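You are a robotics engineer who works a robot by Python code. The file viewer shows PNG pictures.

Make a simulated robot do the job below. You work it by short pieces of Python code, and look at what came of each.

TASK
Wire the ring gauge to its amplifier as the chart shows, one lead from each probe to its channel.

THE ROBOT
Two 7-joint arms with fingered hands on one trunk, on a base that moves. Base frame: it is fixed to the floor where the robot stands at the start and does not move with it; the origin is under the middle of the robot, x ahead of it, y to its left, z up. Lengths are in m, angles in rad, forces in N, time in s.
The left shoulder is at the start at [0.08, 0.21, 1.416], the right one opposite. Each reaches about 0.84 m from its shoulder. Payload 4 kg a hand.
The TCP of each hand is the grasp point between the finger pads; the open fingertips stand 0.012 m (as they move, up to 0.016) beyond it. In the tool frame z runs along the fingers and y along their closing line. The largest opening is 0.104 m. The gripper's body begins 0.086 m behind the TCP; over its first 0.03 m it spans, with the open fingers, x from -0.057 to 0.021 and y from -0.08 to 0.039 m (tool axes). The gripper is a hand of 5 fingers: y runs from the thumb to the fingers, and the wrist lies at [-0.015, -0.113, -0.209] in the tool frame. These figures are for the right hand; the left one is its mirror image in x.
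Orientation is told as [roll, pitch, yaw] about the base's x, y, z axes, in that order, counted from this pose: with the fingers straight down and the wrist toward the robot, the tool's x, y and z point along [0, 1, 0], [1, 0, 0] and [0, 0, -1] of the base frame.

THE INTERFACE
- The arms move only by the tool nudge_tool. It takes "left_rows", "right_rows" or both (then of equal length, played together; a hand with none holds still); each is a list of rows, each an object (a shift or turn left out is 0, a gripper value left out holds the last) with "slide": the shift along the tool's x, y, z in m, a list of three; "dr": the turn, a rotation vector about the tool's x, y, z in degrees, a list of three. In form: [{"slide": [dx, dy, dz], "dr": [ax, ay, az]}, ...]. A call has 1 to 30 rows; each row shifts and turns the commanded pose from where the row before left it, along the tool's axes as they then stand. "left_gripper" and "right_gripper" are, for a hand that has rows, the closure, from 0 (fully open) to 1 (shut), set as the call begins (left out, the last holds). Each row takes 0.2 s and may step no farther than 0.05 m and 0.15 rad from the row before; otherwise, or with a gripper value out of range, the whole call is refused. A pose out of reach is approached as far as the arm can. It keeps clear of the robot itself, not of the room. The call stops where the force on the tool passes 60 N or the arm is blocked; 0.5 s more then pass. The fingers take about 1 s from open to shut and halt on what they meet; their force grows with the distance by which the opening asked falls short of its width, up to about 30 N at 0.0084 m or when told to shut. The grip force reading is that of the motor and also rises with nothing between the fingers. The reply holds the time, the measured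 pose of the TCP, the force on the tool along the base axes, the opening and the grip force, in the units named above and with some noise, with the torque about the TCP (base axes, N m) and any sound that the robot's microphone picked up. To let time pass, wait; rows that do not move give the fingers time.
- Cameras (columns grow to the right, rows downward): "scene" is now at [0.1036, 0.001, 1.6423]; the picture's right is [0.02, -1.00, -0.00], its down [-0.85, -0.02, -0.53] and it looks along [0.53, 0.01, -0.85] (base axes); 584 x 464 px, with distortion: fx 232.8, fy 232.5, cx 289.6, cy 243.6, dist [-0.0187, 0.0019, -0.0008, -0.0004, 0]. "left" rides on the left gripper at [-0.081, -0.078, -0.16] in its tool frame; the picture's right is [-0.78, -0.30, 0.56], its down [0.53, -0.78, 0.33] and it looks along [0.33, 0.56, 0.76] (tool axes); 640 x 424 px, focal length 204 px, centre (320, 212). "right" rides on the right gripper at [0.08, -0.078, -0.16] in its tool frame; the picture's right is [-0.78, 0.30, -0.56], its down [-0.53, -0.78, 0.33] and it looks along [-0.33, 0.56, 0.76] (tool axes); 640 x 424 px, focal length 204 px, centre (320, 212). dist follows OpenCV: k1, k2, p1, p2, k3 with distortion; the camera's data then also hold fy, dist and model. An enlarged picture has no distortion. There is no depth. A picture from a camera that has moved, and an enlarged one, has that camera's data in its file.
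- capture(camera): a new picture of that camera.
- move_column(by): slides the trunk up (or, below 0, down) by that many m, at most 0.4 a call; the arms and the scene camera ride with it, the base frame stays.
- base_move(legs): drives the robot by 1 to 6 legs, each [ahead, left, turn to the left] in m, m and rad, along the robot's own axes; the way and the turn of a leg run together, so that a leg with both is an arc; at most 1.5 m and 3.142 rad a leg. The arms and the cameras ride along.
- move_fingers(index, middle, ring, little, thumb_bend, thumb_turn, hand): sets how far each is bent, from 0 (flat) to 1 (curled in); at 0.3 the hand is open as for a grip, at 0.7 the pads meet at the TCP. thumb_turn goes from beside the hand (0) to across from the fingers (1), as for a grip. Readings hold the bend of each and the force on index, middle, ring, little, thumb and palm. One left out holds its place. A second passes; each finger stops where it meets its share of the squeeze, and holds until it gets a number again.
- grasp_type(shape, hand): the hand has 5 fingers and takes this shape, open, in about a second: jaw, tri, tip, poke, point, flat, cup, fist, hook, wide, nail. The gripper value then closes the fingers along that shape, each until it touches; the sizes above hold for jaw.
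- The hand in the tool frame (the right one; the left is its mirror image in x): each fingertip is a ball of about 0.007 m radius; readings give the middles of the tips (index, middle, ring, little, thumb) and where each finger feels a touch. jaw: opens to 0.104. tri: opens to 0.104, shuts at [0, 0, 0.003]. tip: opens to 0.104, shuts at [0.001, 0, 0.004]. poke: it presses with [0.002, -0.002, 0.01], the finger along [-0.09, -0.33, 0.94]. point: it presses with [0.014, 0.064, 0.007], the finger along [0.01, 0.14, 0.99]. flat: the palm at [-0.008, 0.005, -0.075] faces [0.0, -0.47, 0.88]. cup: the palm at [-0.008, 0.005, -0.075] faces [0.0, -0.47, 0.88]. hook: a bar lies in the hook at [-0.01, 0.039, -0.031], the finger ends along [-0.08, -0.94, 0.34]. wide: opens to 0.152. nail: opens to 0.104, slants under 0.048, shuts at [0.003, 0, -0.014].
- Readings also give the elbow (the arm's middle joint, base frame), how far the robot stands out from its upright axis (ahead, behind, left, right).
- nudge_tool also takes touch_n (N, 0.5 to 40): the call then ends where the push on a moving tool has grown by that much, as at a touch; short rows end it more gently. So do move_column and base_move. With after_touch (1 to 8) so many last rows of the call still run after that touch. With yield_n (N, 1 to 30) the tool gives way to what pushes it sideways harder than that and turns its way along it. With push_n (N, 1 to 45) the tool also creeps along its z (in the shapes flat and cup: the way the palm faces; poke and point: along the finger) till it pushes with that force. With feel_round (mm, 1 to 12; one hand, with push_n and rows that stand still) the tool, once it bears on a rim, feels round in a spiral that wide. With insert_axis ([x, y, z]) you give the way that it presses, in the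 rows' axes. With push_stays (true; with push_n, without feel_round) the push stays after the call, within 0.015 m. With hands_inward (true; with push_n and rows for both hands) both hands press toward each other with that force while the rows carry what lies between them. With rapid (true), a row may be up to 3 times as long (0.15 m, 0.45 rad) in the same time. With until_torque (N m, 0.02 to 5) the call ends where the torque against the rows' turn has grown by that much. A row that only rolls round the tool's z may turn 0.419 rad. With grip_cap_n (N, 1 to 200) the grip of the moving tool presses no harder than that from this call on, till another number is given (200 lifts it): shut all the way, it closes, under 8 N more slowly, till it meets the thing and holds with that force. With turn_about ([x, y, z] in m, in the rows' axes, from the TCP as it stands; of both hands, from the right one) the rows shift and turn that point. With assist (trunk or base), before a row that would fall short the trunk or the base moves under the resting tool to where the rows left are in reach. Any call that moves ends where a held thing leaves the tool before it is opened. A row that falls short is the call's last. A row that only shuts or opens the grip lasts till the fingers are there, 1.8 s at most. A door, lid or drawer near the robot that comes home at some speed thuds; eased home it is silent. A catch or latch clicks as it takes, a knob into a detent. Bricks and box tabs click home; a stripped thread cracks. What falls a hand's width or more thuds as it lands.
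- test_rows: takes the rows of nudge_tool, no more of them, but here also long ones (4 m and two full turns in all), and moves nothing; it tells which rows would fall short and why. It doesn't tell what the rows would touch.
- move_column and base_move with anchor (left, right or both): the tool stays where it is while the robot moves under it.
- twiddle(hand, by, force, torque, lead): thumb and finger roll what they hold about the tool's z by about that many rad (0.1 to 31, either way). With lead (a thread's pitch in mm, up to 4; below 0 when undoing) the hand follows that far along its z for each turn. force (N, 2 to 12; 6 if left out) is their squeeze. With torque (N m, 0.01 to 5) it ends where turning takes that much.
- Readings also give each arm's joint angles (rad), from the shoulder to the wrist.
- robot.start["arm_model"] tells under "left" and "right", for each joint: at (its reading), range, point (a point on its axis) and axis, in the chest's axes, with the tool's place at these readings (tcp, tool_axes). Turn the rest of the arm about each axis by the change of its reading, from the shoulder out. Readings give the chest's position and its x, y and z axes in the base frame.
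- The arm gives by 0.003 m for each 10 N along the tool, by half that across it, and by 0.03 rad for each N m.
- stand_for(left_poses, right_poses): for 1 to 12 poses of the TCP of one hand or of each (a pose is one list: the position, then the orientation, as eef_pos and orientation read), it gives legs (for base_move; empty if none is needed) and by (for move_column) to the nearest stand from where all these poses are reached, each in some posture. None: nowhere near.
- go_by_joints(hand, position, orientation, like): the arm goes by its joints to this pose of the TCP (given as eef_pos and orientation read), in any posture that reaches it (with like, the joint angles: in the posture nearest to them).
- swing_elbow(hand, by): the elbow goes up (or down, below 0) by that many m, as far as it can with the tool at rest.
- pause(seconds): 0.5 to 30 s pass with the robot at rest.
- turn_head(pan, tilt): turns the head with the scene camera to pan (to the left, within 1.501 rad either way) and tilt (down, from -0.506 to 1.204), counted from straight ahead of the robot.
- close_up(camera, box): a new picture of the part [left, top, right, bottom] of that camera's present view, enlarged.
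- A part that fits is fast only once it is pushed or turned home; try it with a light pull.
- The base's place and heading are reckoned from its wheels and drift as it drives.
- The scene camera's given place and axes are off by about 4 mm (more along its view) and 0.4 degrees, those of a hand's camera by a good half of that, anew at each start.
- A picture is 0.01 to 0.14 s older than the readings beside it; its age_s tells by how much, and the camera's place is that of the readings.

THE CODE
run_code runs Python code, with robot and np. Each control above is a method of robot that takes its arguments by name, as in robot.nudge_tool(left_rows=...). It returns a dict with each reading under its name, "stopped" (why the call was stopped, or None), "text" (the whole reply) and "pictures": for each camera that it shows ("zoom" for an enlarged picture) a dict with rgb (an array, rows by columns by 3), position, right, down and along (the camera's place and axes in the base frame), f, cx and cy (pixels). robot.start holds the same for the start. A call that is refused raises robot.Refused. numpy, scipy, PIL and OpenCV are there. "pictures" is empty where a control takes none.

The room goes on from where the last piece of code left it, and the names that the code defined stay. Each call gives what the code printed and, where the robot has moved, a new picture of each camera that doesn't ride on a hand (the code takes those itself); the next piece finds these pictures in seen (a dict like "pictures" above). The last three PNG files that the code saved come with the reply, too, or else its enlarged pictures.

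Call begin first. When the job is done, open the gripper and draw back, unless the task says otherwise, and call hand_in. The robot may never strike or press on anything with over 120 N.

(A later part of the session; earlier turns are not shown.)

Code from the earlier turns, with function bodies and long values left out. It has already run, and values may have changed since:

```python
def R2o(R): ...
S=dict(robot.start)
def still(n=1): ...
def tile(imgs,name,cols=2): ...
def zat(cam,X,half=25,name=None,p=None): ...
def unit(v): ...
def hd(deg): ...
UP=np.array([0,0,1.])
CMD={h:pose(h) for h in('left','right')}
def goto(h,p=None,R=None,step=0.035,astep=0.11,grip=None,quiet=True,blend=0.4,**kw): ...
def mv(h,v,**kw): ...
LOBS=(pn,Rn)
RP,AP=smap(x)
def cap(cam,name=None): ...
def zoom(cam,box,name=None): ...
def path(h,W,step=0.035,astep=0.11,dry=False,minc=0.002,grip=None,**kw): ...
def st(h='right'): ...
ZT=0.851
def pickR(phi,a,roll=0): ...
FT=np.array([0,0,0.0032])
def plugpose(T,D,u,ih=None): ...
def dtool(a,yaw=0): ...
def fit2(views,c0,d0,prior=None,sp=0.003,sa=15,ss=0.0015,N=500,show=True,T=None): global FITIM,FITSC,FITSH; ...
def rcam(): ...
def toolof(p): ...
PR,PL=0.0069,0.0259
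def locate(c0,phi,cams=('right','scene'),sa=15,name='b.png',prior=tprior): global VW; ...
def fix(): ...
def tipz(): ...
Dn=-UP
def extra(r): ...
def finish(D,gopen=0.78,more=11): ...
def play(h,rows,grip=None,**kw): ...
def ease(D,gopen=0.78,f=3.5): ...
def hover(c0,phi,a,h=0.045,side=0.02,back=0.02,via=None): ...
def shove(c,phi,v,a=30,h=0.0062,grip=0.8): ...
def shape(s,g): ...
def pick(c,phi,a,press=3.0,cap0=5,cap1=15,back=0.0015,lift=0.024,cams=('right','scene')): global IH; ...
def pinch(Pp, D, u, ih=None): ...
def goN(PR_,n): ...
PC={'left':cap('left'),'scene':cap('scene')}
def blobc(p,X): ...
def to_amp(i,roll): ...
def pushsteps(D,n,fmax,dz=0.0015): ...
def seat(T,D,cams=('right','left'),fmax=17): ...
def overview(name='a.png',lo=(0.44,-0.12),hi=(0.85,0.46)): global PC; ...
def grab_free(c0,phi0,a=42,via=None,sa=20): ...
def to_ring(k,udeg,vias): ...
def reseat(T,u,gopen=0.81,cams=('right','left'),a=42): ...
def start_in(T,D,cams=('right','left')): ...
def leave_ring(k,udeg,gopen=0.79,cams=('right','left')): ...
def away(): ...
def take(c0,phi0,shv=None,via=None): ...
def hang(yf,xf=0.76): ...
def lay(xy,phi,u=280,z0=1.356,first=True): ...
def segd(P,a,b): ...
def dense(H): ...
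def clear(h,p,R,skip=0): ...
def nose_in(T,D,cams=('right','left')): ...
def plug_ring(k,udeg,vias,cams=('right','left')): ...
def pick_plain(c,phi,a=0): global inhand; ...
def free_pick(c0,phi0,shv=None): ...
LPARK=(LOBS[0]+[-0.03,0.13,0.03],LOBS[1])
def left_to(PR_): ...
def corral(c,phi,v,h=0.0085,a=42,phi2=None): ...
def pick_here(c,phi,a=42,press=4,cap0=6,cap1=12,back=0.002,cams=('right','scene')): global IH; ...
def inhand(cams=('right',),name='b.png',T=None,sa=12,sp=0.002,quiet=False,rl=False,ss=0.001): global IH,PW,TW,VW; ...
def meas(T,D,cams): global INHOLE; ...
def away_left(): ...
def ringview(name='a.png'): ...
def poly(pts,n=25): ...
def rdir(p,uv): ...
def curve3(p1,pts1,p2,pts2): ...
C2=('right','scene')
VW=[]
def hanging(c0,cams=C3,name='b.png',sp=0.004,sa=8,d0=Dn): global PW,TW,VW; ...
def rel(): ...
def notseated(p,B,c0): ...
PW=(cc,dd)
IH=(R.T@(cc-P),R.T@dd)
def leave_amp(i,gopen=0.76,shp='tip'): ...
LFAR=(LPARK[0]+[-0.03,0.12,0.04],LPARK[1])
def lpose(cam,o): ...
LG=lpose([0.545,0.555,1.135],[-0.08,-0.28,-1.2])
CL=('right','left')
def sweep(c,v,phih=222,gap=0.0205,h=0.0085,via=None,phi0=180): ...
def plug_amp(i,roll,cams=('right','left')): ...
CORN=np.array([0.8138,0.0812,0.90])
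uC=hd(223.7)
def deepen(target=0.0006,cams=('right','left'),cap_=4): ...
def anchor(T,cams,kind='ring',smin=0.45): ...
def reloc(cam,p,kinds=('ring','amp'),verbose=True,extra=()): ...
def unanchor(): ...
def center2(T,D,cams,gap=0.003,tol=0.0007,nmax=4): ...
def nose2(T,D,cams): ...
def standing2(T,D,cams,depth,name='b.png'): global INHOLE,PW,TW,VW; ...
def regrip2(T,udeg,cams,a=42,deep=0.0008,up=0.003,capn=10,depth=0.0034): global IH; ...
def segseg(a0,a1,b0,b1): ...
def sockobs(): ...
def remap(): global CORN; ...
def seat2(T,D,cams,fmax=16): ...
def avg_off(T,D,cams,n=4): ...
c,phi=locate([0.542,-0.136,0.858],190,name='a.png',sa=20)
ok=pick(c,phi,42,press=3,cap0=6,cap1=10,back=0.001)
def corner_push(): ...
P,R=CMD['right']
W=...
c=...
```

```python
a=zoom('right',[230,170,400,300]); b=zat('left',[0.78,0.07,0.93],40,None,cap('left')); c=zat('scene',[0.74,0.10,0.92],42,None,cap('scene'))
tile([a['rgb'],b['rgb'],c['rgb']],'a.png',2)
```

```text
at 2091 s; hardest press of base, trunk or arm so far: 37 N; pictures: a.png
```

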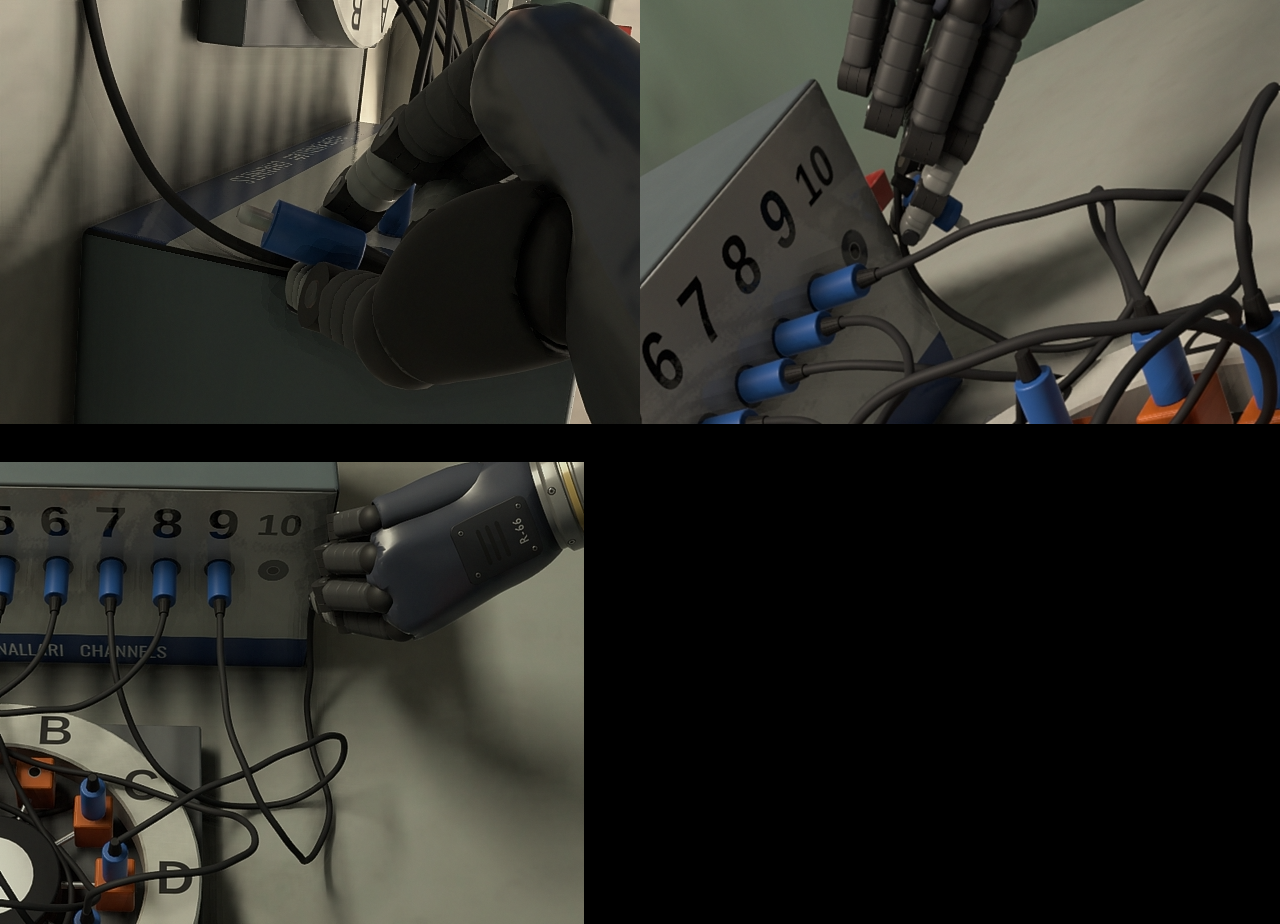

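```python
fix(); P,R=CMD['right']
path('right',[(P+uC*0.02+[0,-0.01,0],R),([0.765,0.0,0.93],R),([0.73,-0.08,0.93],R)],step=0.012,minc=-0.002); st()
print(S['right_contact_force'],S['right_finger forces'],S['right_finger_gap'])
a=zoom('scene',[255,185,400,300]); b=cap('right'); tile([a['rgb'],b['rgb']],'a.png')
```

```text
right p=[ 0.73   -0.0807  0.9283] o=[-0.822 -0.02   2.33 ] F=[0.2, 0.5, -0.7] M=[0.0, -0.01, 0.02] gap=0.002 gf=5.2 ff=[5.3, 0.0, 0.0, 0.0, 5.3, 0.0] t=2095.1 
   q [0.902, 1.08, -1.377, 0.723, 2.089, -1.583, -2.913] elbow [0.4124, -0.2297, 1.1425]
[0.2, 0.5, -0.7] [5.3, 0.0, 0.0, 0.0, 5.3, 0.0] 0.002
at 2095 s; hardest press of base, trunk or arm so far: 37 N; pictures: scene, a.png
```

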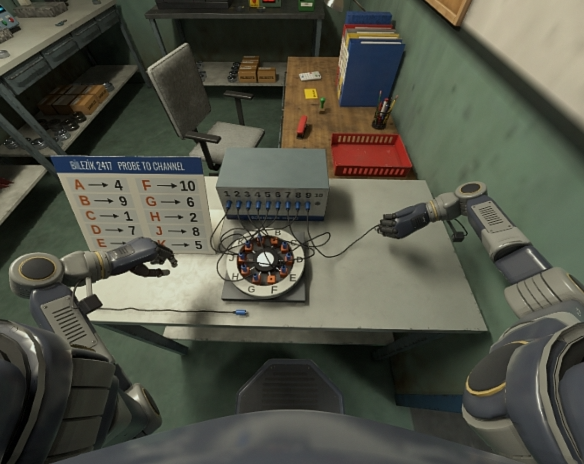

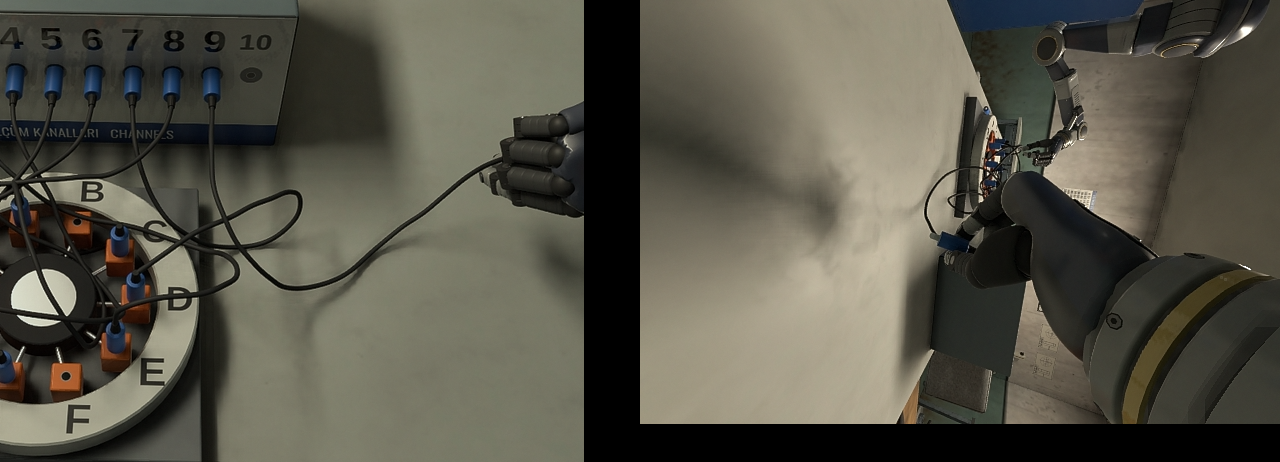

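```python
inhand(C2,sa=10,sp=0.003,rl=False); rel(); CMD['right']=TW
phi=195
W=[pinch([0.64,-0.13,0.94],unit(hd(205)+Dn*0.9),UP+hd(205)*0.9),pinch([0.555,-0.13,0.90],hd(phi),UP)]
print(path('right',W,dry=True))
for p,R in W: print(p,R2o(R) if 'R2o' in globals() else R, clear('right',p,R))
```

```text
in tool [ 5.9  1.8 -2.4] a,yaw [21.2 -2.2] [(33.9, 0.0), (33.6, 1.9), (33.6, 1.9)] shift [[0.1, -0.4]]
deep 7.5 along 3.1 side 2.4 a,yaw [21.2 -2.2]
every row is in reach {'table': 0.035, 'chart': 0.494, 'wall': 0.072, 'ring': 0.218, 'cab': 0.227, 'chart2': 0.491, 'chart3': 0.498, 'amp': 0.167, 'plugs': 0.206}
True
[ 0.6466 -0.1291  0.9398] [-0.3627 -0.0258  1.9784] {'table': 0.07855814874434563, 'chart': 0.533031418580478, 'wall': 0.07356706188719803, 'ring': 0.2577232880328891, 'cab': 0.2274858023863619, 'chart2': 0.5346869835162739, 'chart3': 0.5394475875429149, 'amp': 0.23751194974584283, 'plugs': 0.27368538056203817}
[ 0.56   -0.1308  0.8956] [0.3697 0.     1.794 ] {'table': 0.03477267526966966, 'chart': 0.5282646675657947, 'wall': 0.11386001007120233, 'ring': 0.24434538971260722, 'cab': 0.2822195574360038, 'chart2': 0.530006321567281, 'chart3': 0.5389836118372988, 'amp': 0.24744397682560582, 'plugs': 0.26974132082054525}
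at 2095 s; hardest press of base, trunk or arm so far: 37 N; pictures: scene, b.png
```

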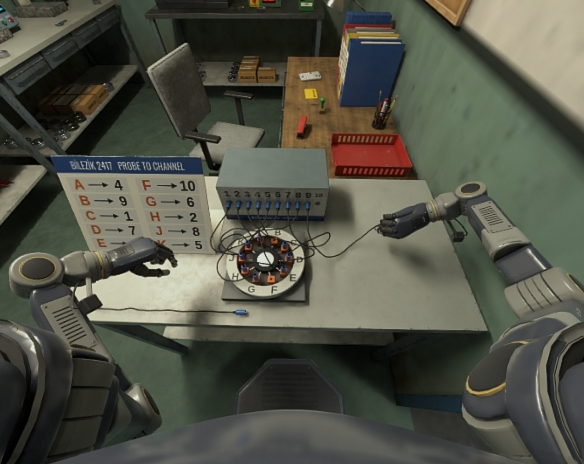

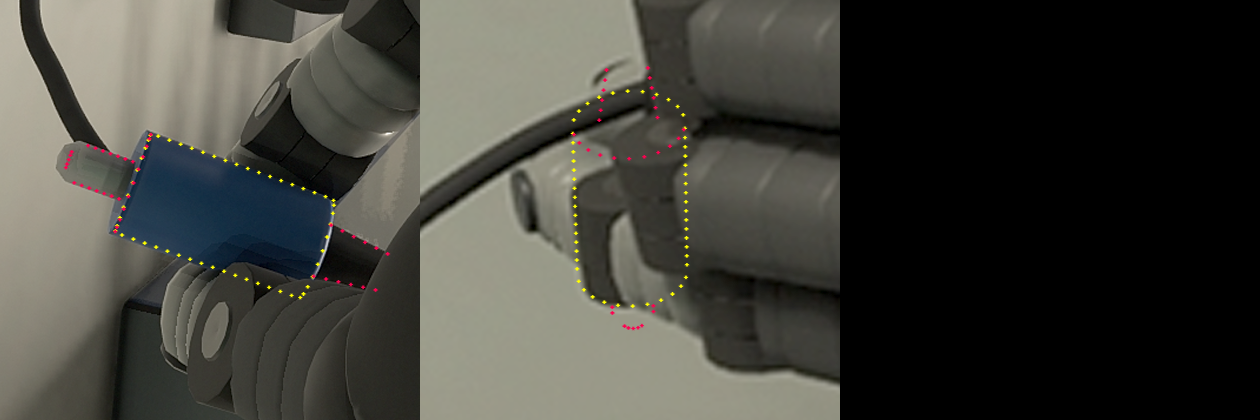

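```python
path('right',W,step=0.015,astep=0.07); fix()
P,R=CMD['right']; print(tipz()[0],S['right_finger forces'],S['right_finger_gap'])
r=mv('right',[0,0,-0.022],step=0.005,blend=0); r=mv('right',[0,0,-0.02],step=0.0015,touch_n=2,blend=0); print(S['right_contact_force'],tipz()[0])
fix(); a=zat('right',CMD['right'][0],40,None,rcam()); b=zat('scene',CMD['right'][0],45,None,PC['scene']); tile([a['rgb'],b['rgb']],'a.png')
```

```text
[40.7, 41.1] [5.2, 0.0, 0.0, 0.1, 5.1, 0.1] 0.0021
STOPPED: stopped in row 10 (right hand): the force on the tool changed by as much as was asked; the commanded pose now lies on the row's line, as far along as the tool got
[0.5, 0.0, 0.2] [8.5, 7.8]
at 2103 s; hardest press of base, trunk or arm so far: 37 N; pictures: scene, a.png
```

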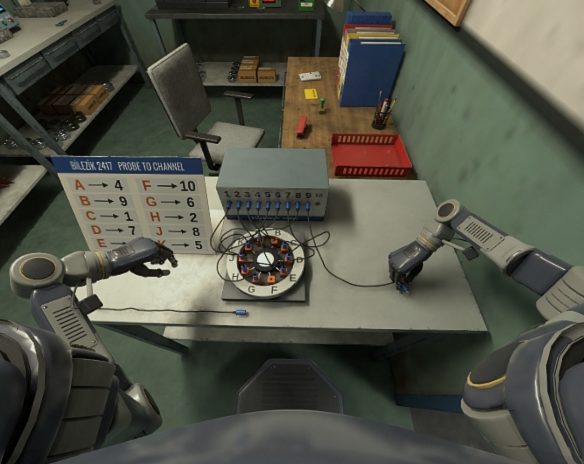

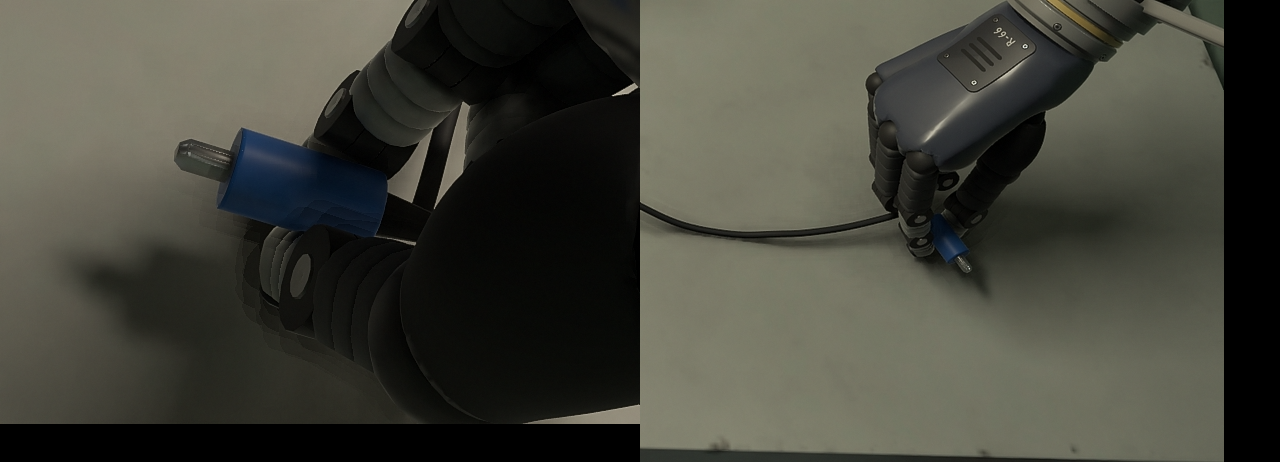

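```python
mv('right',[0,0,0.001],blend=0)
r=play('right',still(3),grip=0.8); print(S['right_contact_force'],S['right_finger forces'],S['right_finger_gap'],extra(r),tipz()[0])
fix(); P,R=CMD['right']
c,phi=locate(np.array([P[0],P[1],ZT+0.007]),200,name='a.png',sa=25); print(P+R@FT)
```

```text
[0.0, -0.2, 0.0] [0.1, 0.0, 0.1, 0.1, 0.3, 0.0] 0.0201 {} [7.4, 8.1]
plug [ 0.5534 -0.1363  0.8579] phi 190.0 dz 0.008 [(75.5, 0.0), (75.5, 0.1), (75.5, 0.1)] [[-0.6, -1.0]]
[ 0.5579 -0.1321  0.8594]
at 2106 s; hardest press of base, trunk or arm so far: 37 N; pictures: scene, a.png
```

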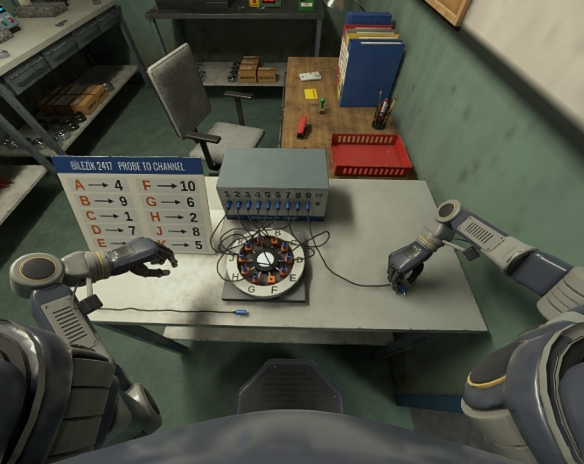

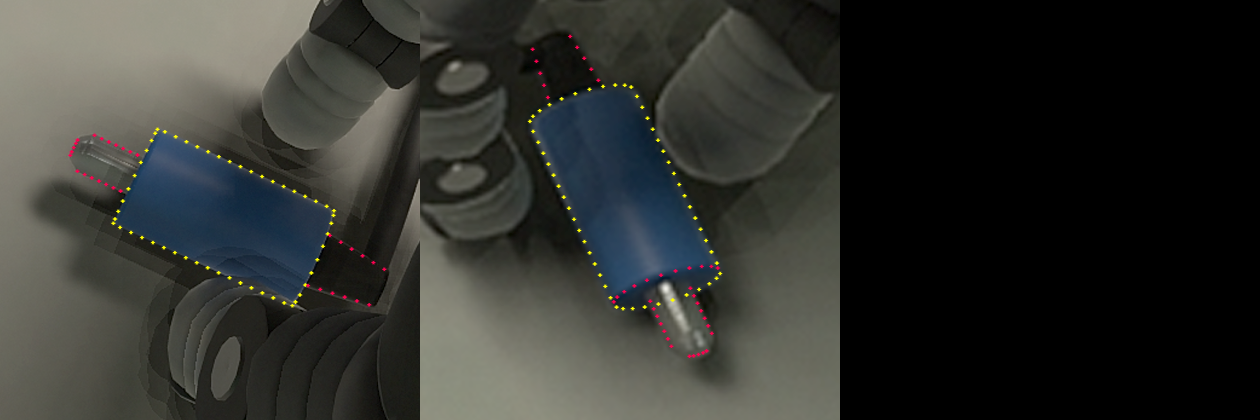

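```python
Rp=pickR(phi,42); tgt=np.array([c[0],c[1],ZT+0.0065])-0.0015*hd(phi)-Rp@FT+0.002*hd(phi-90)
goto('right',tgt+[0,0,0.005],Rp,step=0.002,astep=0.04,blend=0); play('right',still(1)); fix()
c,phi=locate(c,phi,name='a.png',sa=12); P,R=CMD['right']; print(P+R@FT,tipz()[0],S['right_contact_force'])
```

```text
plug [ 0.5543 -0.1366  0.8569] phi 189.8 dz 0.011 [(75.0, 0.0), (75.0, 0.0), (75.0, 0.0)] [[-1.0, -1.6]]
[ 0.5551 -0.1325  0.8624] [10.6, 11.0] [-0.1, -0.1, -0.1]
at 2108 s; hardest press of base, trunk or arm so far: 37 N; pictures: scene, a.png
```

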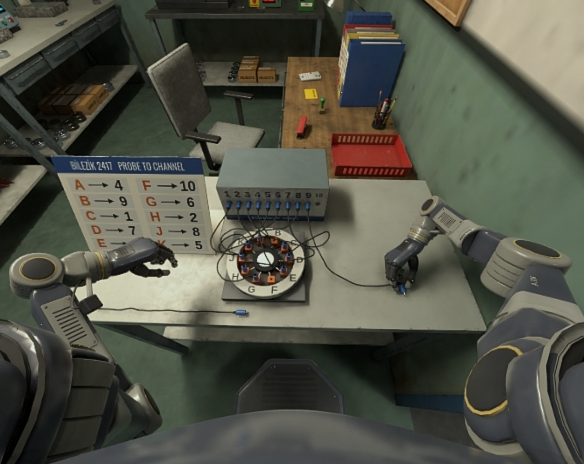

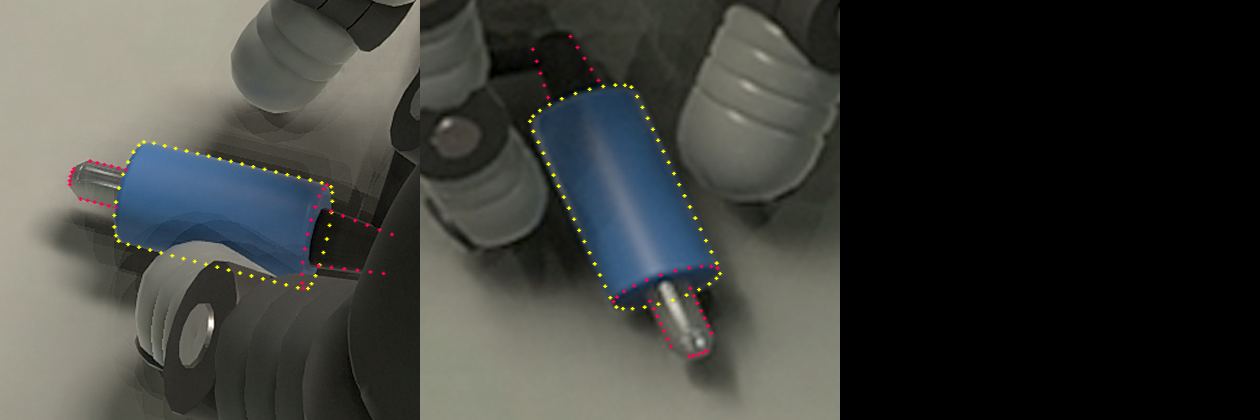

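```python
e=c-0.0015*hd(phi)-(P+R@FT); mv('right',[e[0]*0.7,e[1]*0.7,0],blend=0)
r=mv('right',[0,0,-0.009],step=0.001,touch_n=2.5,blend=0)
for i in range(5):
    if S['right_contact_force'][2]>5: break
    r=mv('right',[0,0,-0.001],blend=0)
print('down',S['right_contact_force'],S['right_finger forces'],tipz()[0])
r=play('right',still(3),grip=1.0,grip_cap_n=5); print('shut',S['right_contact_force'],S['right_finger forces'],S['right_finger_gap'],tipz()[0])
c,phi=locate(c,phi,name='a.png',sa=12); TW=toolof(VW[0]); PW=(c,hd(phi)); rel()
```

```text
STOPPED: stopped in row 7 (right hand): the force on the tool changed by as much as was asked; the commanded pose now lies on the row's line, as far along as the tool got
down [0.3, 0.5, 5.7] [2.4, 0.0, 0.0, 0.1, 3.0, 0.1] [7.5, 9.2]
shut [0.0, 1.0, 5.9] [10.0, 0.0, 0.0, 0.0, 7.0, 0.0] 0.0053 [7.7, 8.8]
plug [ 0.5527 -0.1368  0.8575] phi 188.8 dz -0.000 [(64.6, 0.0), (64.6, 0.0), (64.6, 0.0)] [[0.0, -0.5]]
deep -1.8 along 0.4 side 0.6 a,yaw [42.4  1.1]
at 2113 s; hardest press of base, trunk or arm so far: 37 N; pictures: scene, a.png
```

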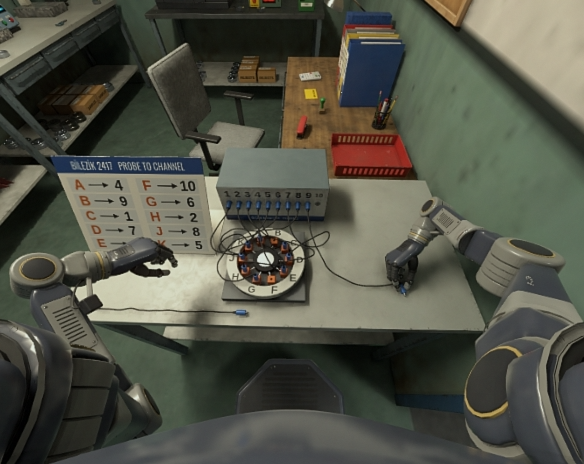

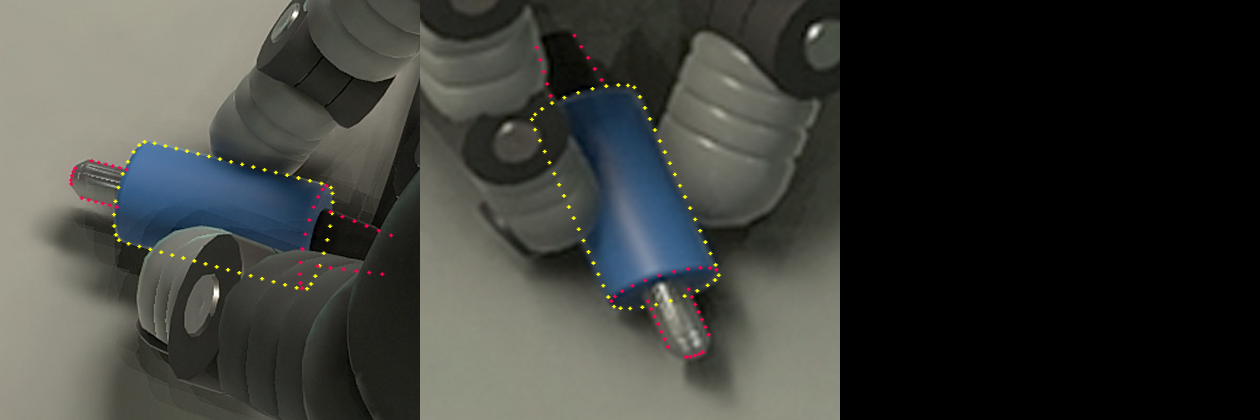

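```python
for i in range(5):
    r=mv('right',[0,0,-0.001],blend=0); print(S['right_contact_force'],S['right_finger forces'],S['right_finger_gap'],tipz()[0])
    if S['right_contact_force'][2]>14: break
c,phi=locate(c,phi,name='a.png',sa=12); TW=toolof(VW[0]); PW=(c,hd(phi)); rel()
r=mv('right',[0,0,0.008],step=0.002,blend=0);  r=mv('right',[0,0,0.02],step=0.006,blend=0); print(S['right_finger forces'],S['right_finger_gap'])
IH=(FT+0.0*dtool(42),dtool(42)); inhand(C2); CMD['right']=TW; rel()
```

```text
[-1.2, -0.6, 6.7] [10.8, 0.1, 0.0, 0.0, 8.4, 0.1] 0.0042 [7.8, 8.9]
[-1.5, -0.8, 10.5] [13.1, 0.0, 0.0, 0.0, 9.4, 0.1] 0.0042 [8.2, 9.3]
[1.4, -1.3, 13.3] [14.2, 0.0, 0.1, 0.0, 11.1, 0.0] 0.0041 [8.2, 9.2]
[1.6, -0.7, 14.2] [16.0, 0.0, 0.0, 0.0, 12.1, 0.1] 0.0041 [8.0, 9.1]
plug [ 0.5527 -0.1359  0.8576] phi 188.7 dz 0.002 [(62.1, 0.0), (62.1, 0.0), (62.1, 0.0)] [[-0.6, -0.6]]
deep -2.0 along 0.2 side 0.1 a,yaw [42.4  1.2]
[3.8, 0.0, 0.0, 0.0, 3.7, 0.0] 0.0079
in tool [0.  0.3 5.4] a,yaw [42.1 -0. ] [(63.9, 0.0), (63.8, 0.1), (63.8, 0.1)] shift [[-0.9, -1.3]]
deep -2.2 along 0.4 side 0.4 a,yaw [42.1 -0. ]
at 2118 s; hardest press of base, trunk or arm so far: 37 N; pictures: scene, a.png, b.png
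```

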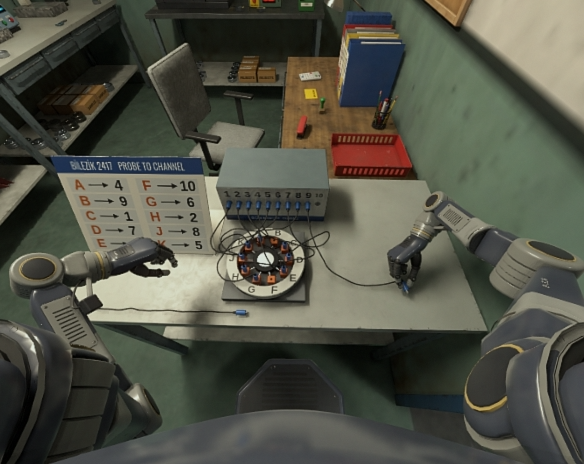

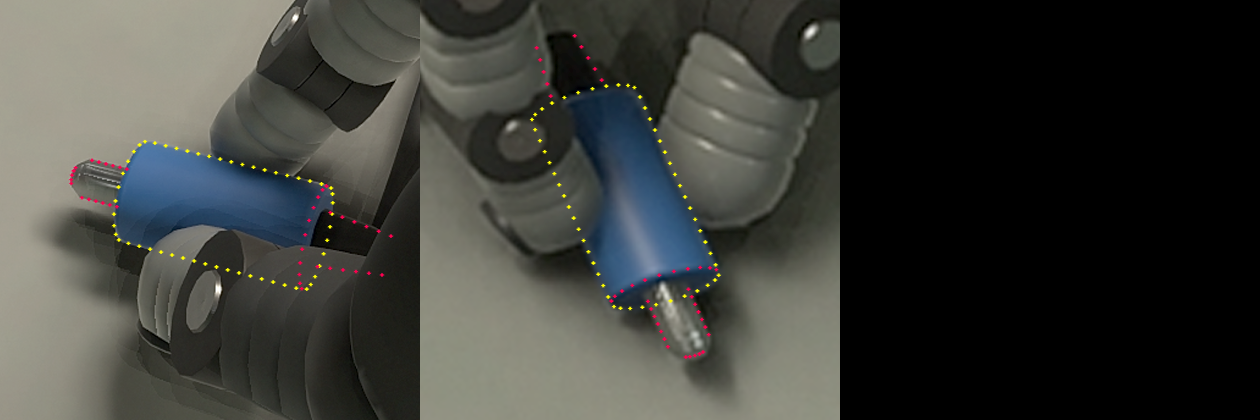

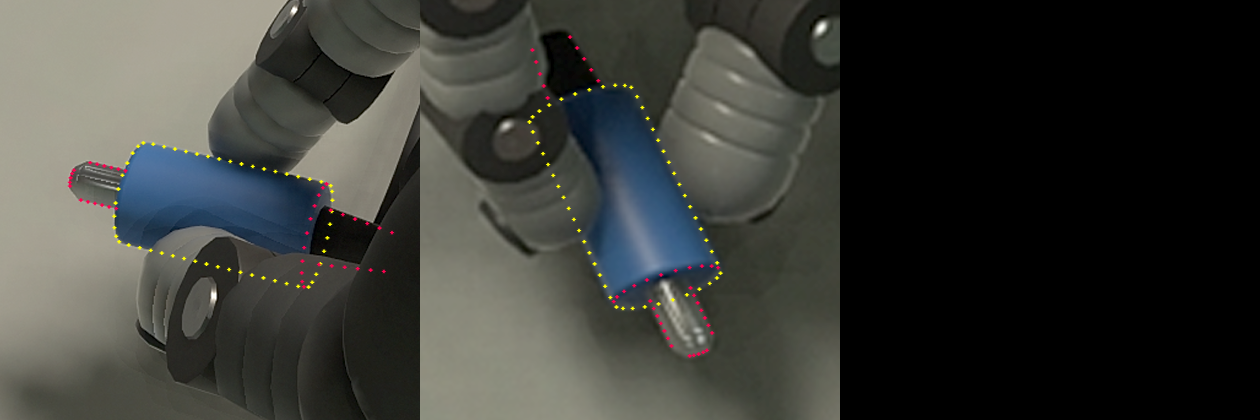

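```python
play('right',still(1),grip=1.0,grip_cap_n=9)
zc=0.945
Pc=np.array([CORN[0],CORN[1],zc])+uC*0.022
W=[pinch([0.57,-0.13,0.93],hd(192),UP),pinch([0.64,-0.12,0.96],unit(hd(210)+Dn*0.9),UP+hd(210)*0.9),pinch([0.73,-0.06,0.96],Dn,uC),pinch([0.775,0.02,0.95],Dn,uC),pinch(Pc,Dn,uC)]
print(path('right',W,dry=True)); print(CORN,uC)
```

```text
every row is in reach {'table': 0.022, 'chart': 0.352, 'wall': 0.09, 'ring': 0.093, 'cab': 0.196, 'chart2': 0.349, 'chart3': 0.353, 'amp': 0.02, 'plugs': 0.052}
True
[0.8135 0.0799 0.9   ] [-0.723  -0.6909  0.    ]
at 2118 s; hardest press of base, trunk or arm so far: 37 N; pictures: scene
```

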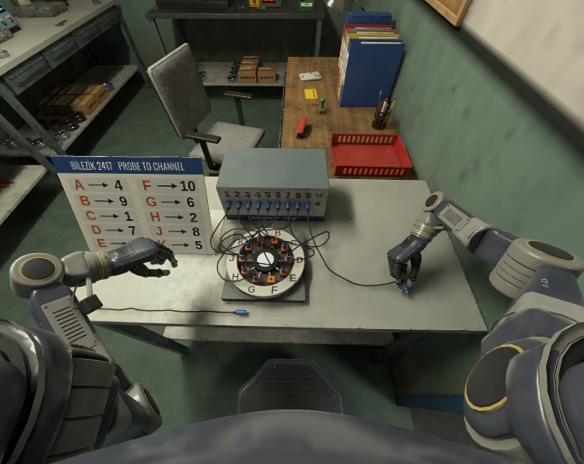

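```python
path('right',W,step=0.018,astep=0.07); st(); PC['left']=cap('left')
inhand(CL,sa=8,sp=0.002,rl=True); rel(); e=PW[0]-CORN; print('gap %.1f across %.1f'%((e@uC-PR)*1000,e@hd(133.7)*1000),S['right_finger forces'],S['right_finger_gap'])
a=zat('right',PW[0],60,None,rcam()); b=zat('scene',[0.74,0.10,0.92],42,None,PC['scene']); tile([a['rgb'],b['rgb']],'a.png')
```

```text
right p=[0.7971 0.0639 0.9473] o=[-0.833 -0.001  2.337] F=[-0.8, 0.3, 0.4] M=[-0.01, 0.01, 0.01] gap=0.0054 gf=3.6 ff=[4.4, 0.0, 0.1, 0.0, 4.7, 0.0] t=2126.7 
   q [0.574, 1.091, -1.283, 0.721, 2.07, -1.365, -2.73] elbow [0.476, -0.1699, 1.1461]
in tool [-1.1  0.7  6.8] a,yaw [41.2 -2.1] [(61.6, 0.0), (61.6, 0.1), (61.5, 0.0)] shift [[1.0, 0.1]]
deep -3.0 along 0.5 side 0.8 a,yaw [41.2 -2.1]
gap 11.3 across 0.3 [4.4, 0.0, 0.1, 0.0, 4.7, 0.0] 0.0054
at 2127 s; hardest press of base, trunk or arm so far: 37 N; pictures: scene, b.png, a.png
```

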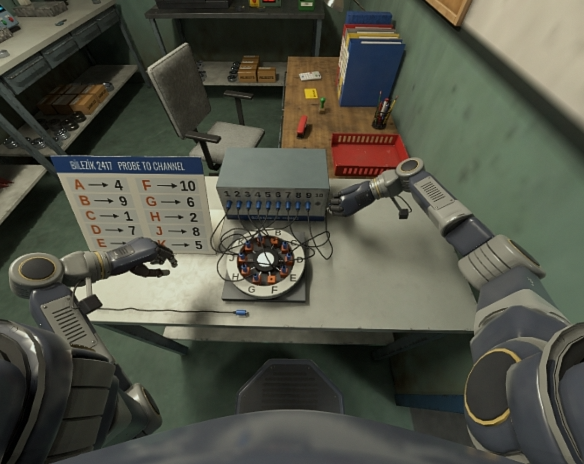

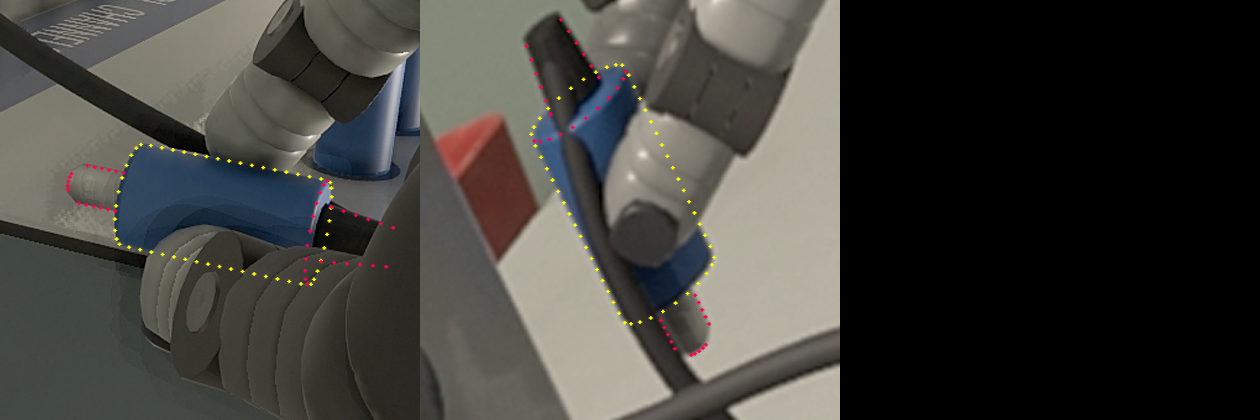

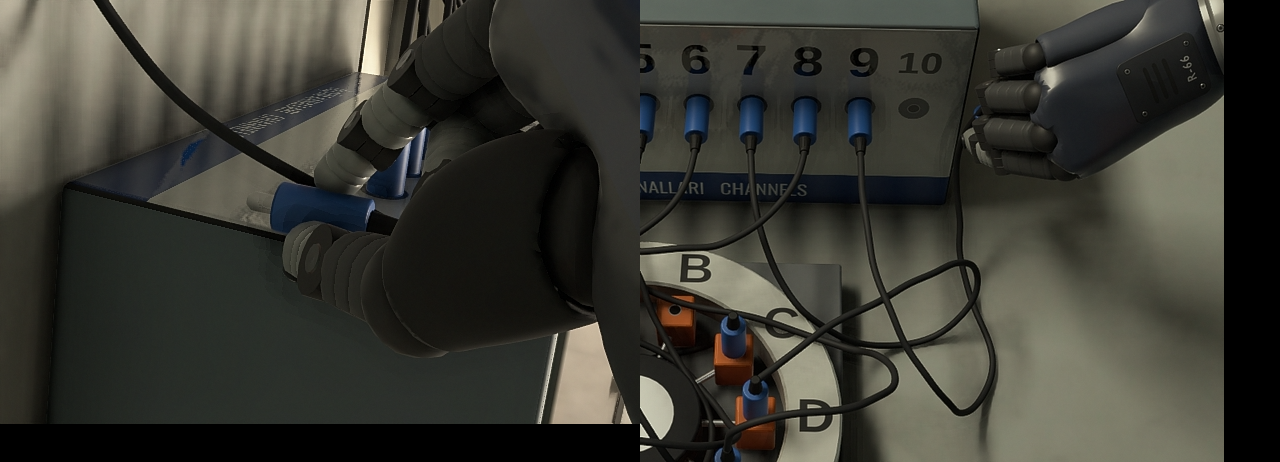

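```python
print(deepen(target=0.0003,cap_=4))
```

```text
gap 3.5 across 0.0
deep -2.4 along 0.0 side -0.1 a,yaw [41.1 -3.1]
deep -0.3 along -1.0 side -1.2 a,yaw [40.5 -3.4]
   F 1.7 [4.6, 0.1, 0.0, 0.1, 4.1, 0.0] 0.0062
deep -0.1 along -0.9 side -1.2 a,yaw [40.8 -3.3]
   F 1.8 [4.9, 0.0, 0.0, 0.0, 4.2, 0.1] 0.0062
deep -0.1 along -0.9 side -1.1 a,yaw [41.  -3.2]
   F 2.1 [4.9, 0.0, 0.0, 0.0, 4.1, 0.1] 0.0062
deep -2.5 along -0.0 side -0.1 a,yaw [41.3 -3.9]
   F 4.3 [6.1, 0.0, 0.0, 0.0, 5.2, 0.0] 0.0054
deep -1.9 along -0.1 side -0.2 a,yaw [41.4 -3. ]
   F 5.0 [6.3, 0.1, 0.0, 0.0, 6.3, 0.0] 0.0049
deep -2.2 along 0.9 side 0.9 a,yaw [40.5 -2. ]
   F 4.9 [7.6, 0.0, 0.1, 0.0, 5.0, 0.0] 0.0047
deep -1.9 along 0.4 side 0.9 a,yaw [40.9 -2. ]
   F 5.5 [8.2, 0.0, 0.0, 0.0, 4.7, 0.1] 0.0047
deep -1.5 along 0.5 side 0.4 a,yaw [41.3 -1.7]
   F 6.5 [8.1, 0.0, 0.1, 0.0, 5.0, 0.1] 0.0047
deep -0.1 along 0.6 side -0.2 a,yaw [41.7 -0.9]
   F 7.4 [8.8, 0.0, 0.0, 0.0, 5.0, 0.0] 0.0047
deep 0.2 along 0.6 side -0.1 a,yaw [41.9 -0.9]
   F 6.9 [8.3, 0.0, 0.0, 0.1, 5.3, 0.0] 0.0048
deep 2.4 along 0.7 side 0.1 a,yaw [41.  -1.3]
   F 5.2 [8.3, 0.0, 0.0, 0.0, 4.6, 0.0] 0.0048
in tool [1.1 1.1 4.3] a,yaw [39.8 -3.7] [(65.0, 0.0), (65.0, 0.0), (65.0, 0.0)] shift [[-0.1, 0.4]]
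[7.0, 0.1, 0.0, 0.1, 7.0, 0.0] 0.0057
deep -0.1 along 0.7 side -0.0 a,yaw [39.8 -3.7]
(np.float64(-6.064572246683931e-05), np.float64(0.0006659493845989573), np.float64(-3.500397268161822e-05))
at 2137 s; hardest press of base, trunk or arm so far: 37 N; pictures: scene, b.png
```

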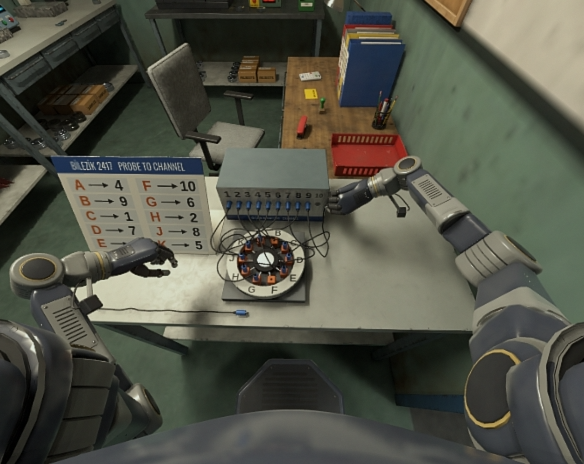

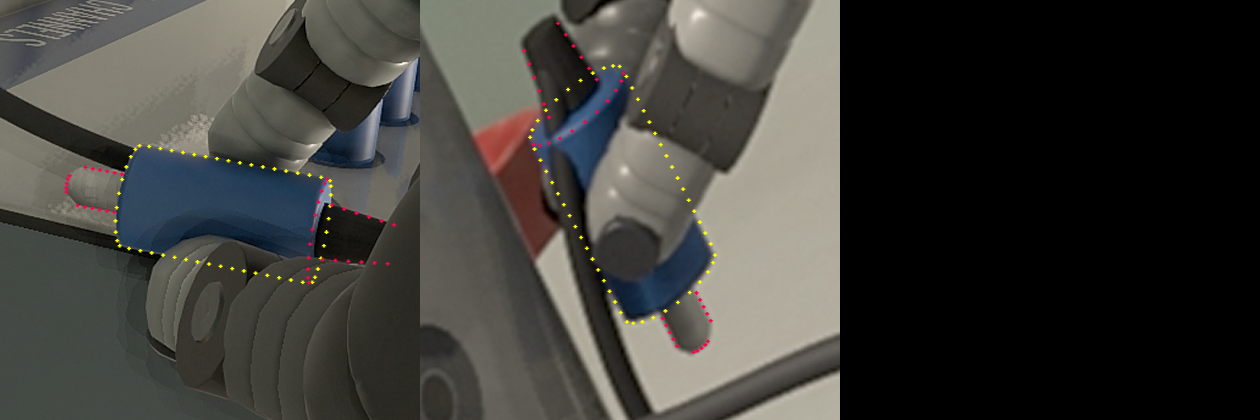

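```python
CMD['right']=TW; uB=hd(230); T=RP['B']
W1=[pinch([0.775,0.02,0.95],Dn,uC),pinch([0.73,-0.075,0.95],Dn,uC)]
path('right',W1,step=0.014,minc=-0.002); st()
W2=[pinch([0.735,-0.06,1.06],Dn,uC),pinch([0.735,0.02,1.16],Dn,uB),pinch([0.735,0.12,1.19],Dn,uB)]
path('right',W2,step=0.02); st()
a=zoom('scene',[230,150,400,300]); b=cap('left'); tile([a['rgb'],b['rgb']],'a.png')
```

```text
right p=[ 0.7278 -0.0809  0.9534] o=[-0.878 -0.065  2.336] F=[-0.3, 0.4, 0.5] M=[0.0, 0.01, 0.0] gap=0.0055 gf=4.8 ff=[6.5, 0.0, 0.1, 0.0, 6.5, 0.0] t=2140.4 
   q [0.918, 1.079, -1.314, 0.735, 2.107, -1.646, -2.897] elbow [0.4093, -0.23, 1.1413]
right p=[0.7363 0.1152 1.1917] o=[-0.878 -0.061  2.439] F=[-0.5, 0.1, -0.3] M=[-0.03, -0.04, -0.01] gap=0.0055 gf=5.4 ff=[6.4, 0.0, 0.0, 0.0, 6.6, 0.0] t=2144.7 
   q [0.702, 1.408, -1.178, 1.222, 2.267, -1.433, -2.201] elbow [0.4784, -0.2152, 1.2371]
at 2146 s; hardest press of base, trunk or arm so far: 37 N; pictures: scene, a.png
```

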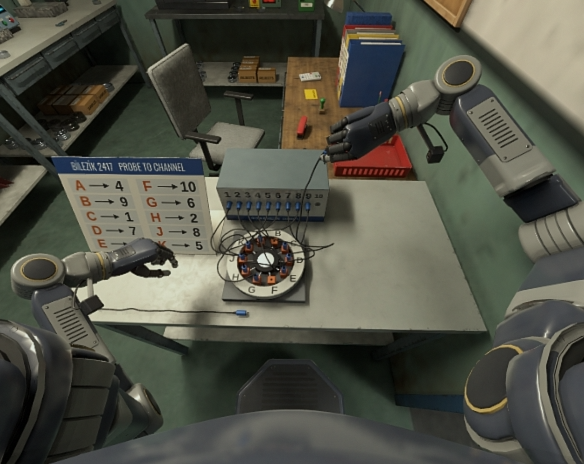

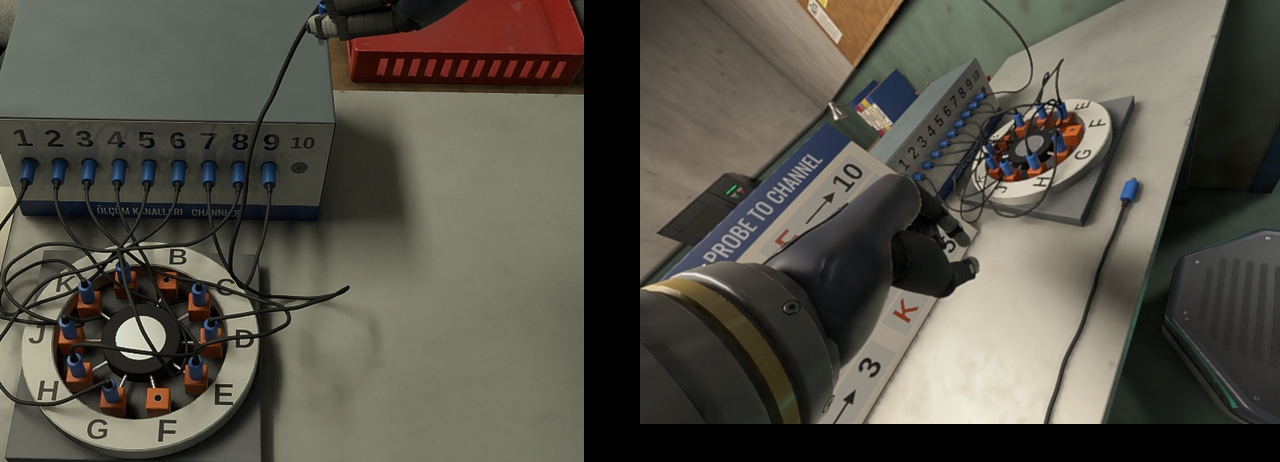

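```python
PC['scene']=cap('scene'); PC['left']=cap('left')
a=zat('scene',T,20,None,PC['scene']); b=zat('left',T,30,None,PC['left']); c_=zat('right',T,30,None,cap('right'))
tile([a['rgb'],b['rgb'],c_['rgb']],'a.png'); print(PC['left']['position'],LOBS,LG,LFAR,LPARK)
```

```text
[0.4328 0.5404 1.1126] (array([0.5661, 0.5117, 0.9723]), array([[ 0.6853,  0.7124,  0.1509],
       [ 0.7244, -0.6455, -0.2422],
       [-0.0751,  0.2753, -0.9584]])) (array([0.6521, 0.467 , 0.9971]), array([[ 0.9371,  0.3482,  0.0253],
       [ 0.3406, -0.8957, -0.2857],
       [-0.0768,  0.2764, -0.958 ]])) (array([0.5061, 0.7617, 1.0423]), array([[ 0.6853,  0.7124,  0.1509],
       [ 0.7244, -0.6455, -0.2422],
       [-0.0751,  0.2753, -0.9584]])) (array([0.5361, 0.6417, 1.0023]), array([[ 0.6853,  0.7124,  0.1509],
       [ 0.7244, -0.6455, -0.2422],
       [-0.0751,  0.2753, -0.9584]]))
at 2146 s; hardest press of base, trunk or arm so far: 37 N; pictures: a.png
```

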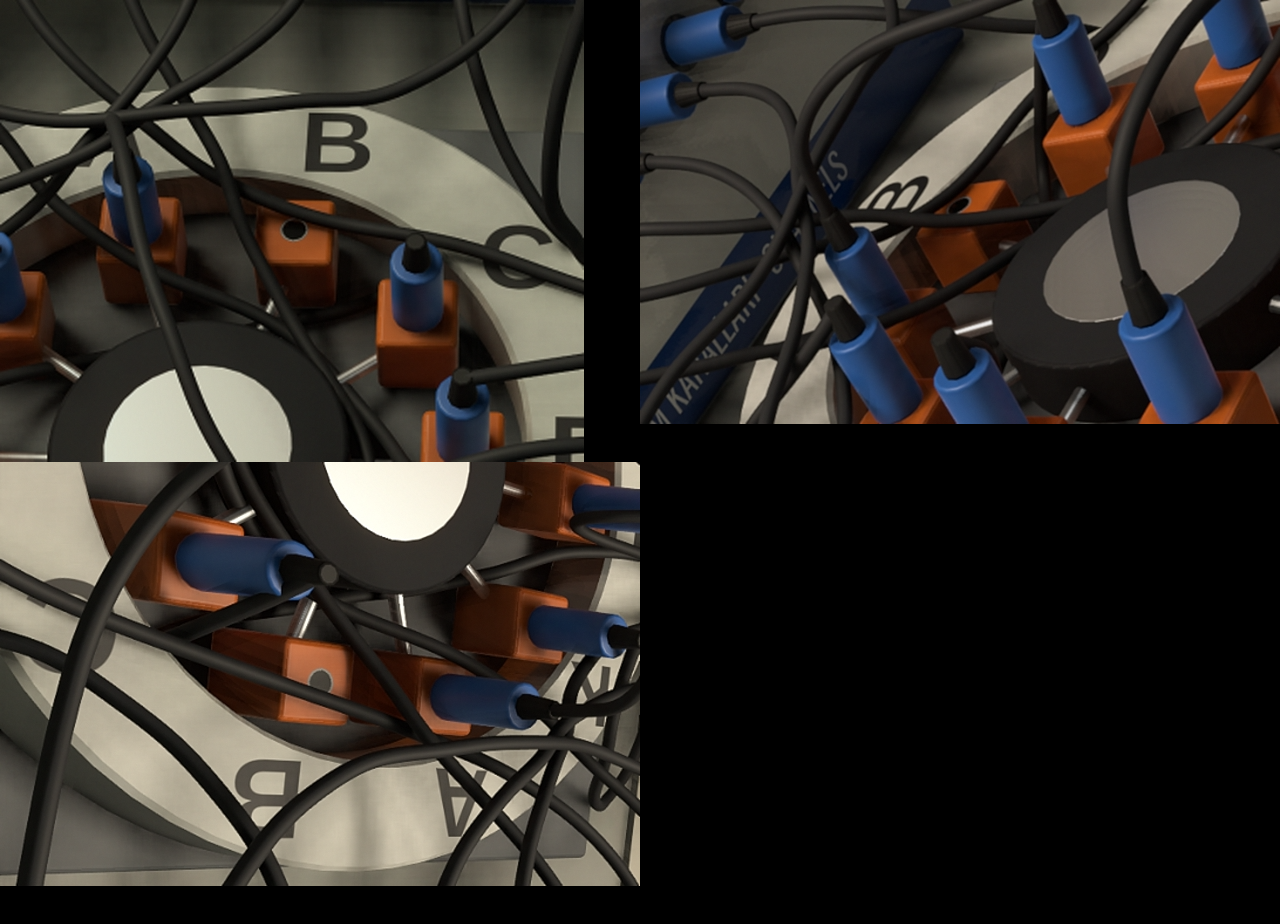

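```python
inhand(('right',),sa=5,sp=0.001,name='b.png'); rel(); print(IH)
IH=(np.array([0.0011,0.0005,0.004]),dtool(40))
for u in [215,225,230,235,245,255]:
    out=[]
    for X in [T+[0,0,-0.009],T+[0,0,-0.003],np.array([0.690,0.235,0.8965]),np.array([0.7115,0.2225,0.8965]),np.array([0.717,0.25,0.8965])]:
        cl=clear('right',*plugpose(X,Dn,hd(u))); out.append((round(cl['plugs']*1000),round(cl['amp']*1000),round(cl['ring']*1000)))
    print(u,out)
# ch3 strand by triangulation
```

```text
in tool [0.8 1.5 4.6] a,yaw [39.5 -2.8] [(30.9, 0.0), (30.9, 0.0), (30.6, 1.8)] shift []
deep 0.5 along 1.2 side 0.1 a,yaw [39.5 -2.8]
(array([0.0008, 0.0015, 0.0046]), array([ 0.771 , -0.0487,  0.635 ]))
215 [(1, 93, 8), (4, 93, 14), (8, 104, 17), (4, 82, 17), (13, 77, 17)]
225 [(7, 86, 8), (10, 86, 14), (9, 97, 17), (-2, 75, 17), (11, 71, 17)]
230 [(7, 78, 8), (11, 80, 14), (10, 94, 17), (-5, 72, 17), (9, 67, 17)]
235 [(5, 63, 8), (9, 66, 14), (7, 80, 17), (-8, 67, 17), (9, 54, 17)]
245 [(2, 34, 8), (7, 37, 14), (3, 52, 17), (-10, 41, 17), (4, 27, 17)]
255 [(-3, 8, 8), (3, 13, 14), (3, 25, 17), (-13, 19, 17), (-2, 7, 17)]
at 2146 s; hardest press of base, trunk or arm so far: 37 N; pictures: b.png
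```

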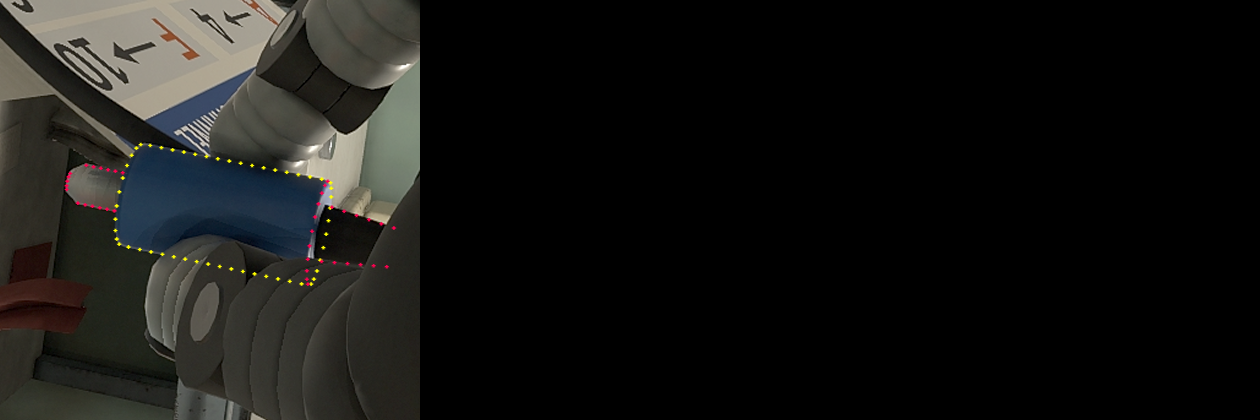

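```python
uB=hd(226); fix()
W=[plugpose([0.735,0.19,1.10],Dn,uB),plugpose([0.715,0.235,1.02],Dn,uB),plugpose(T+[-0.002,-0.004,0.05],Dn,uB)]
path('right',W,step=0.014); st()
a=zoom('scene',[215,185,365,304]); b=zat('left',T+[0,0,0.02],50,None,PC['left']); c_=cap('right'); tile([a['rgb'],b['rgb'],c_['rgb']],'a.png')
```

```text
right p=[0.6955 0.2446 0.9737] o=[-0.871 -0.008  2.378] F=[0.9, -0.7, -0.7] M=[-0.04, 0.0, 0.03] gap=0.0055 gf=5.6 ff=[6.4, 0.1, 0.0, 0.1, 6.4, 0.0] t=2150.2 
   q [0.564, 1.012, -1.503, 1.34, 1.937, -0.902, -2.285] elbow [0.4697, -0.1652, 1.1292]
at 2150 s; hardest press of base, trunk or arm so far: 37 N; pictures: scene, a.png
```

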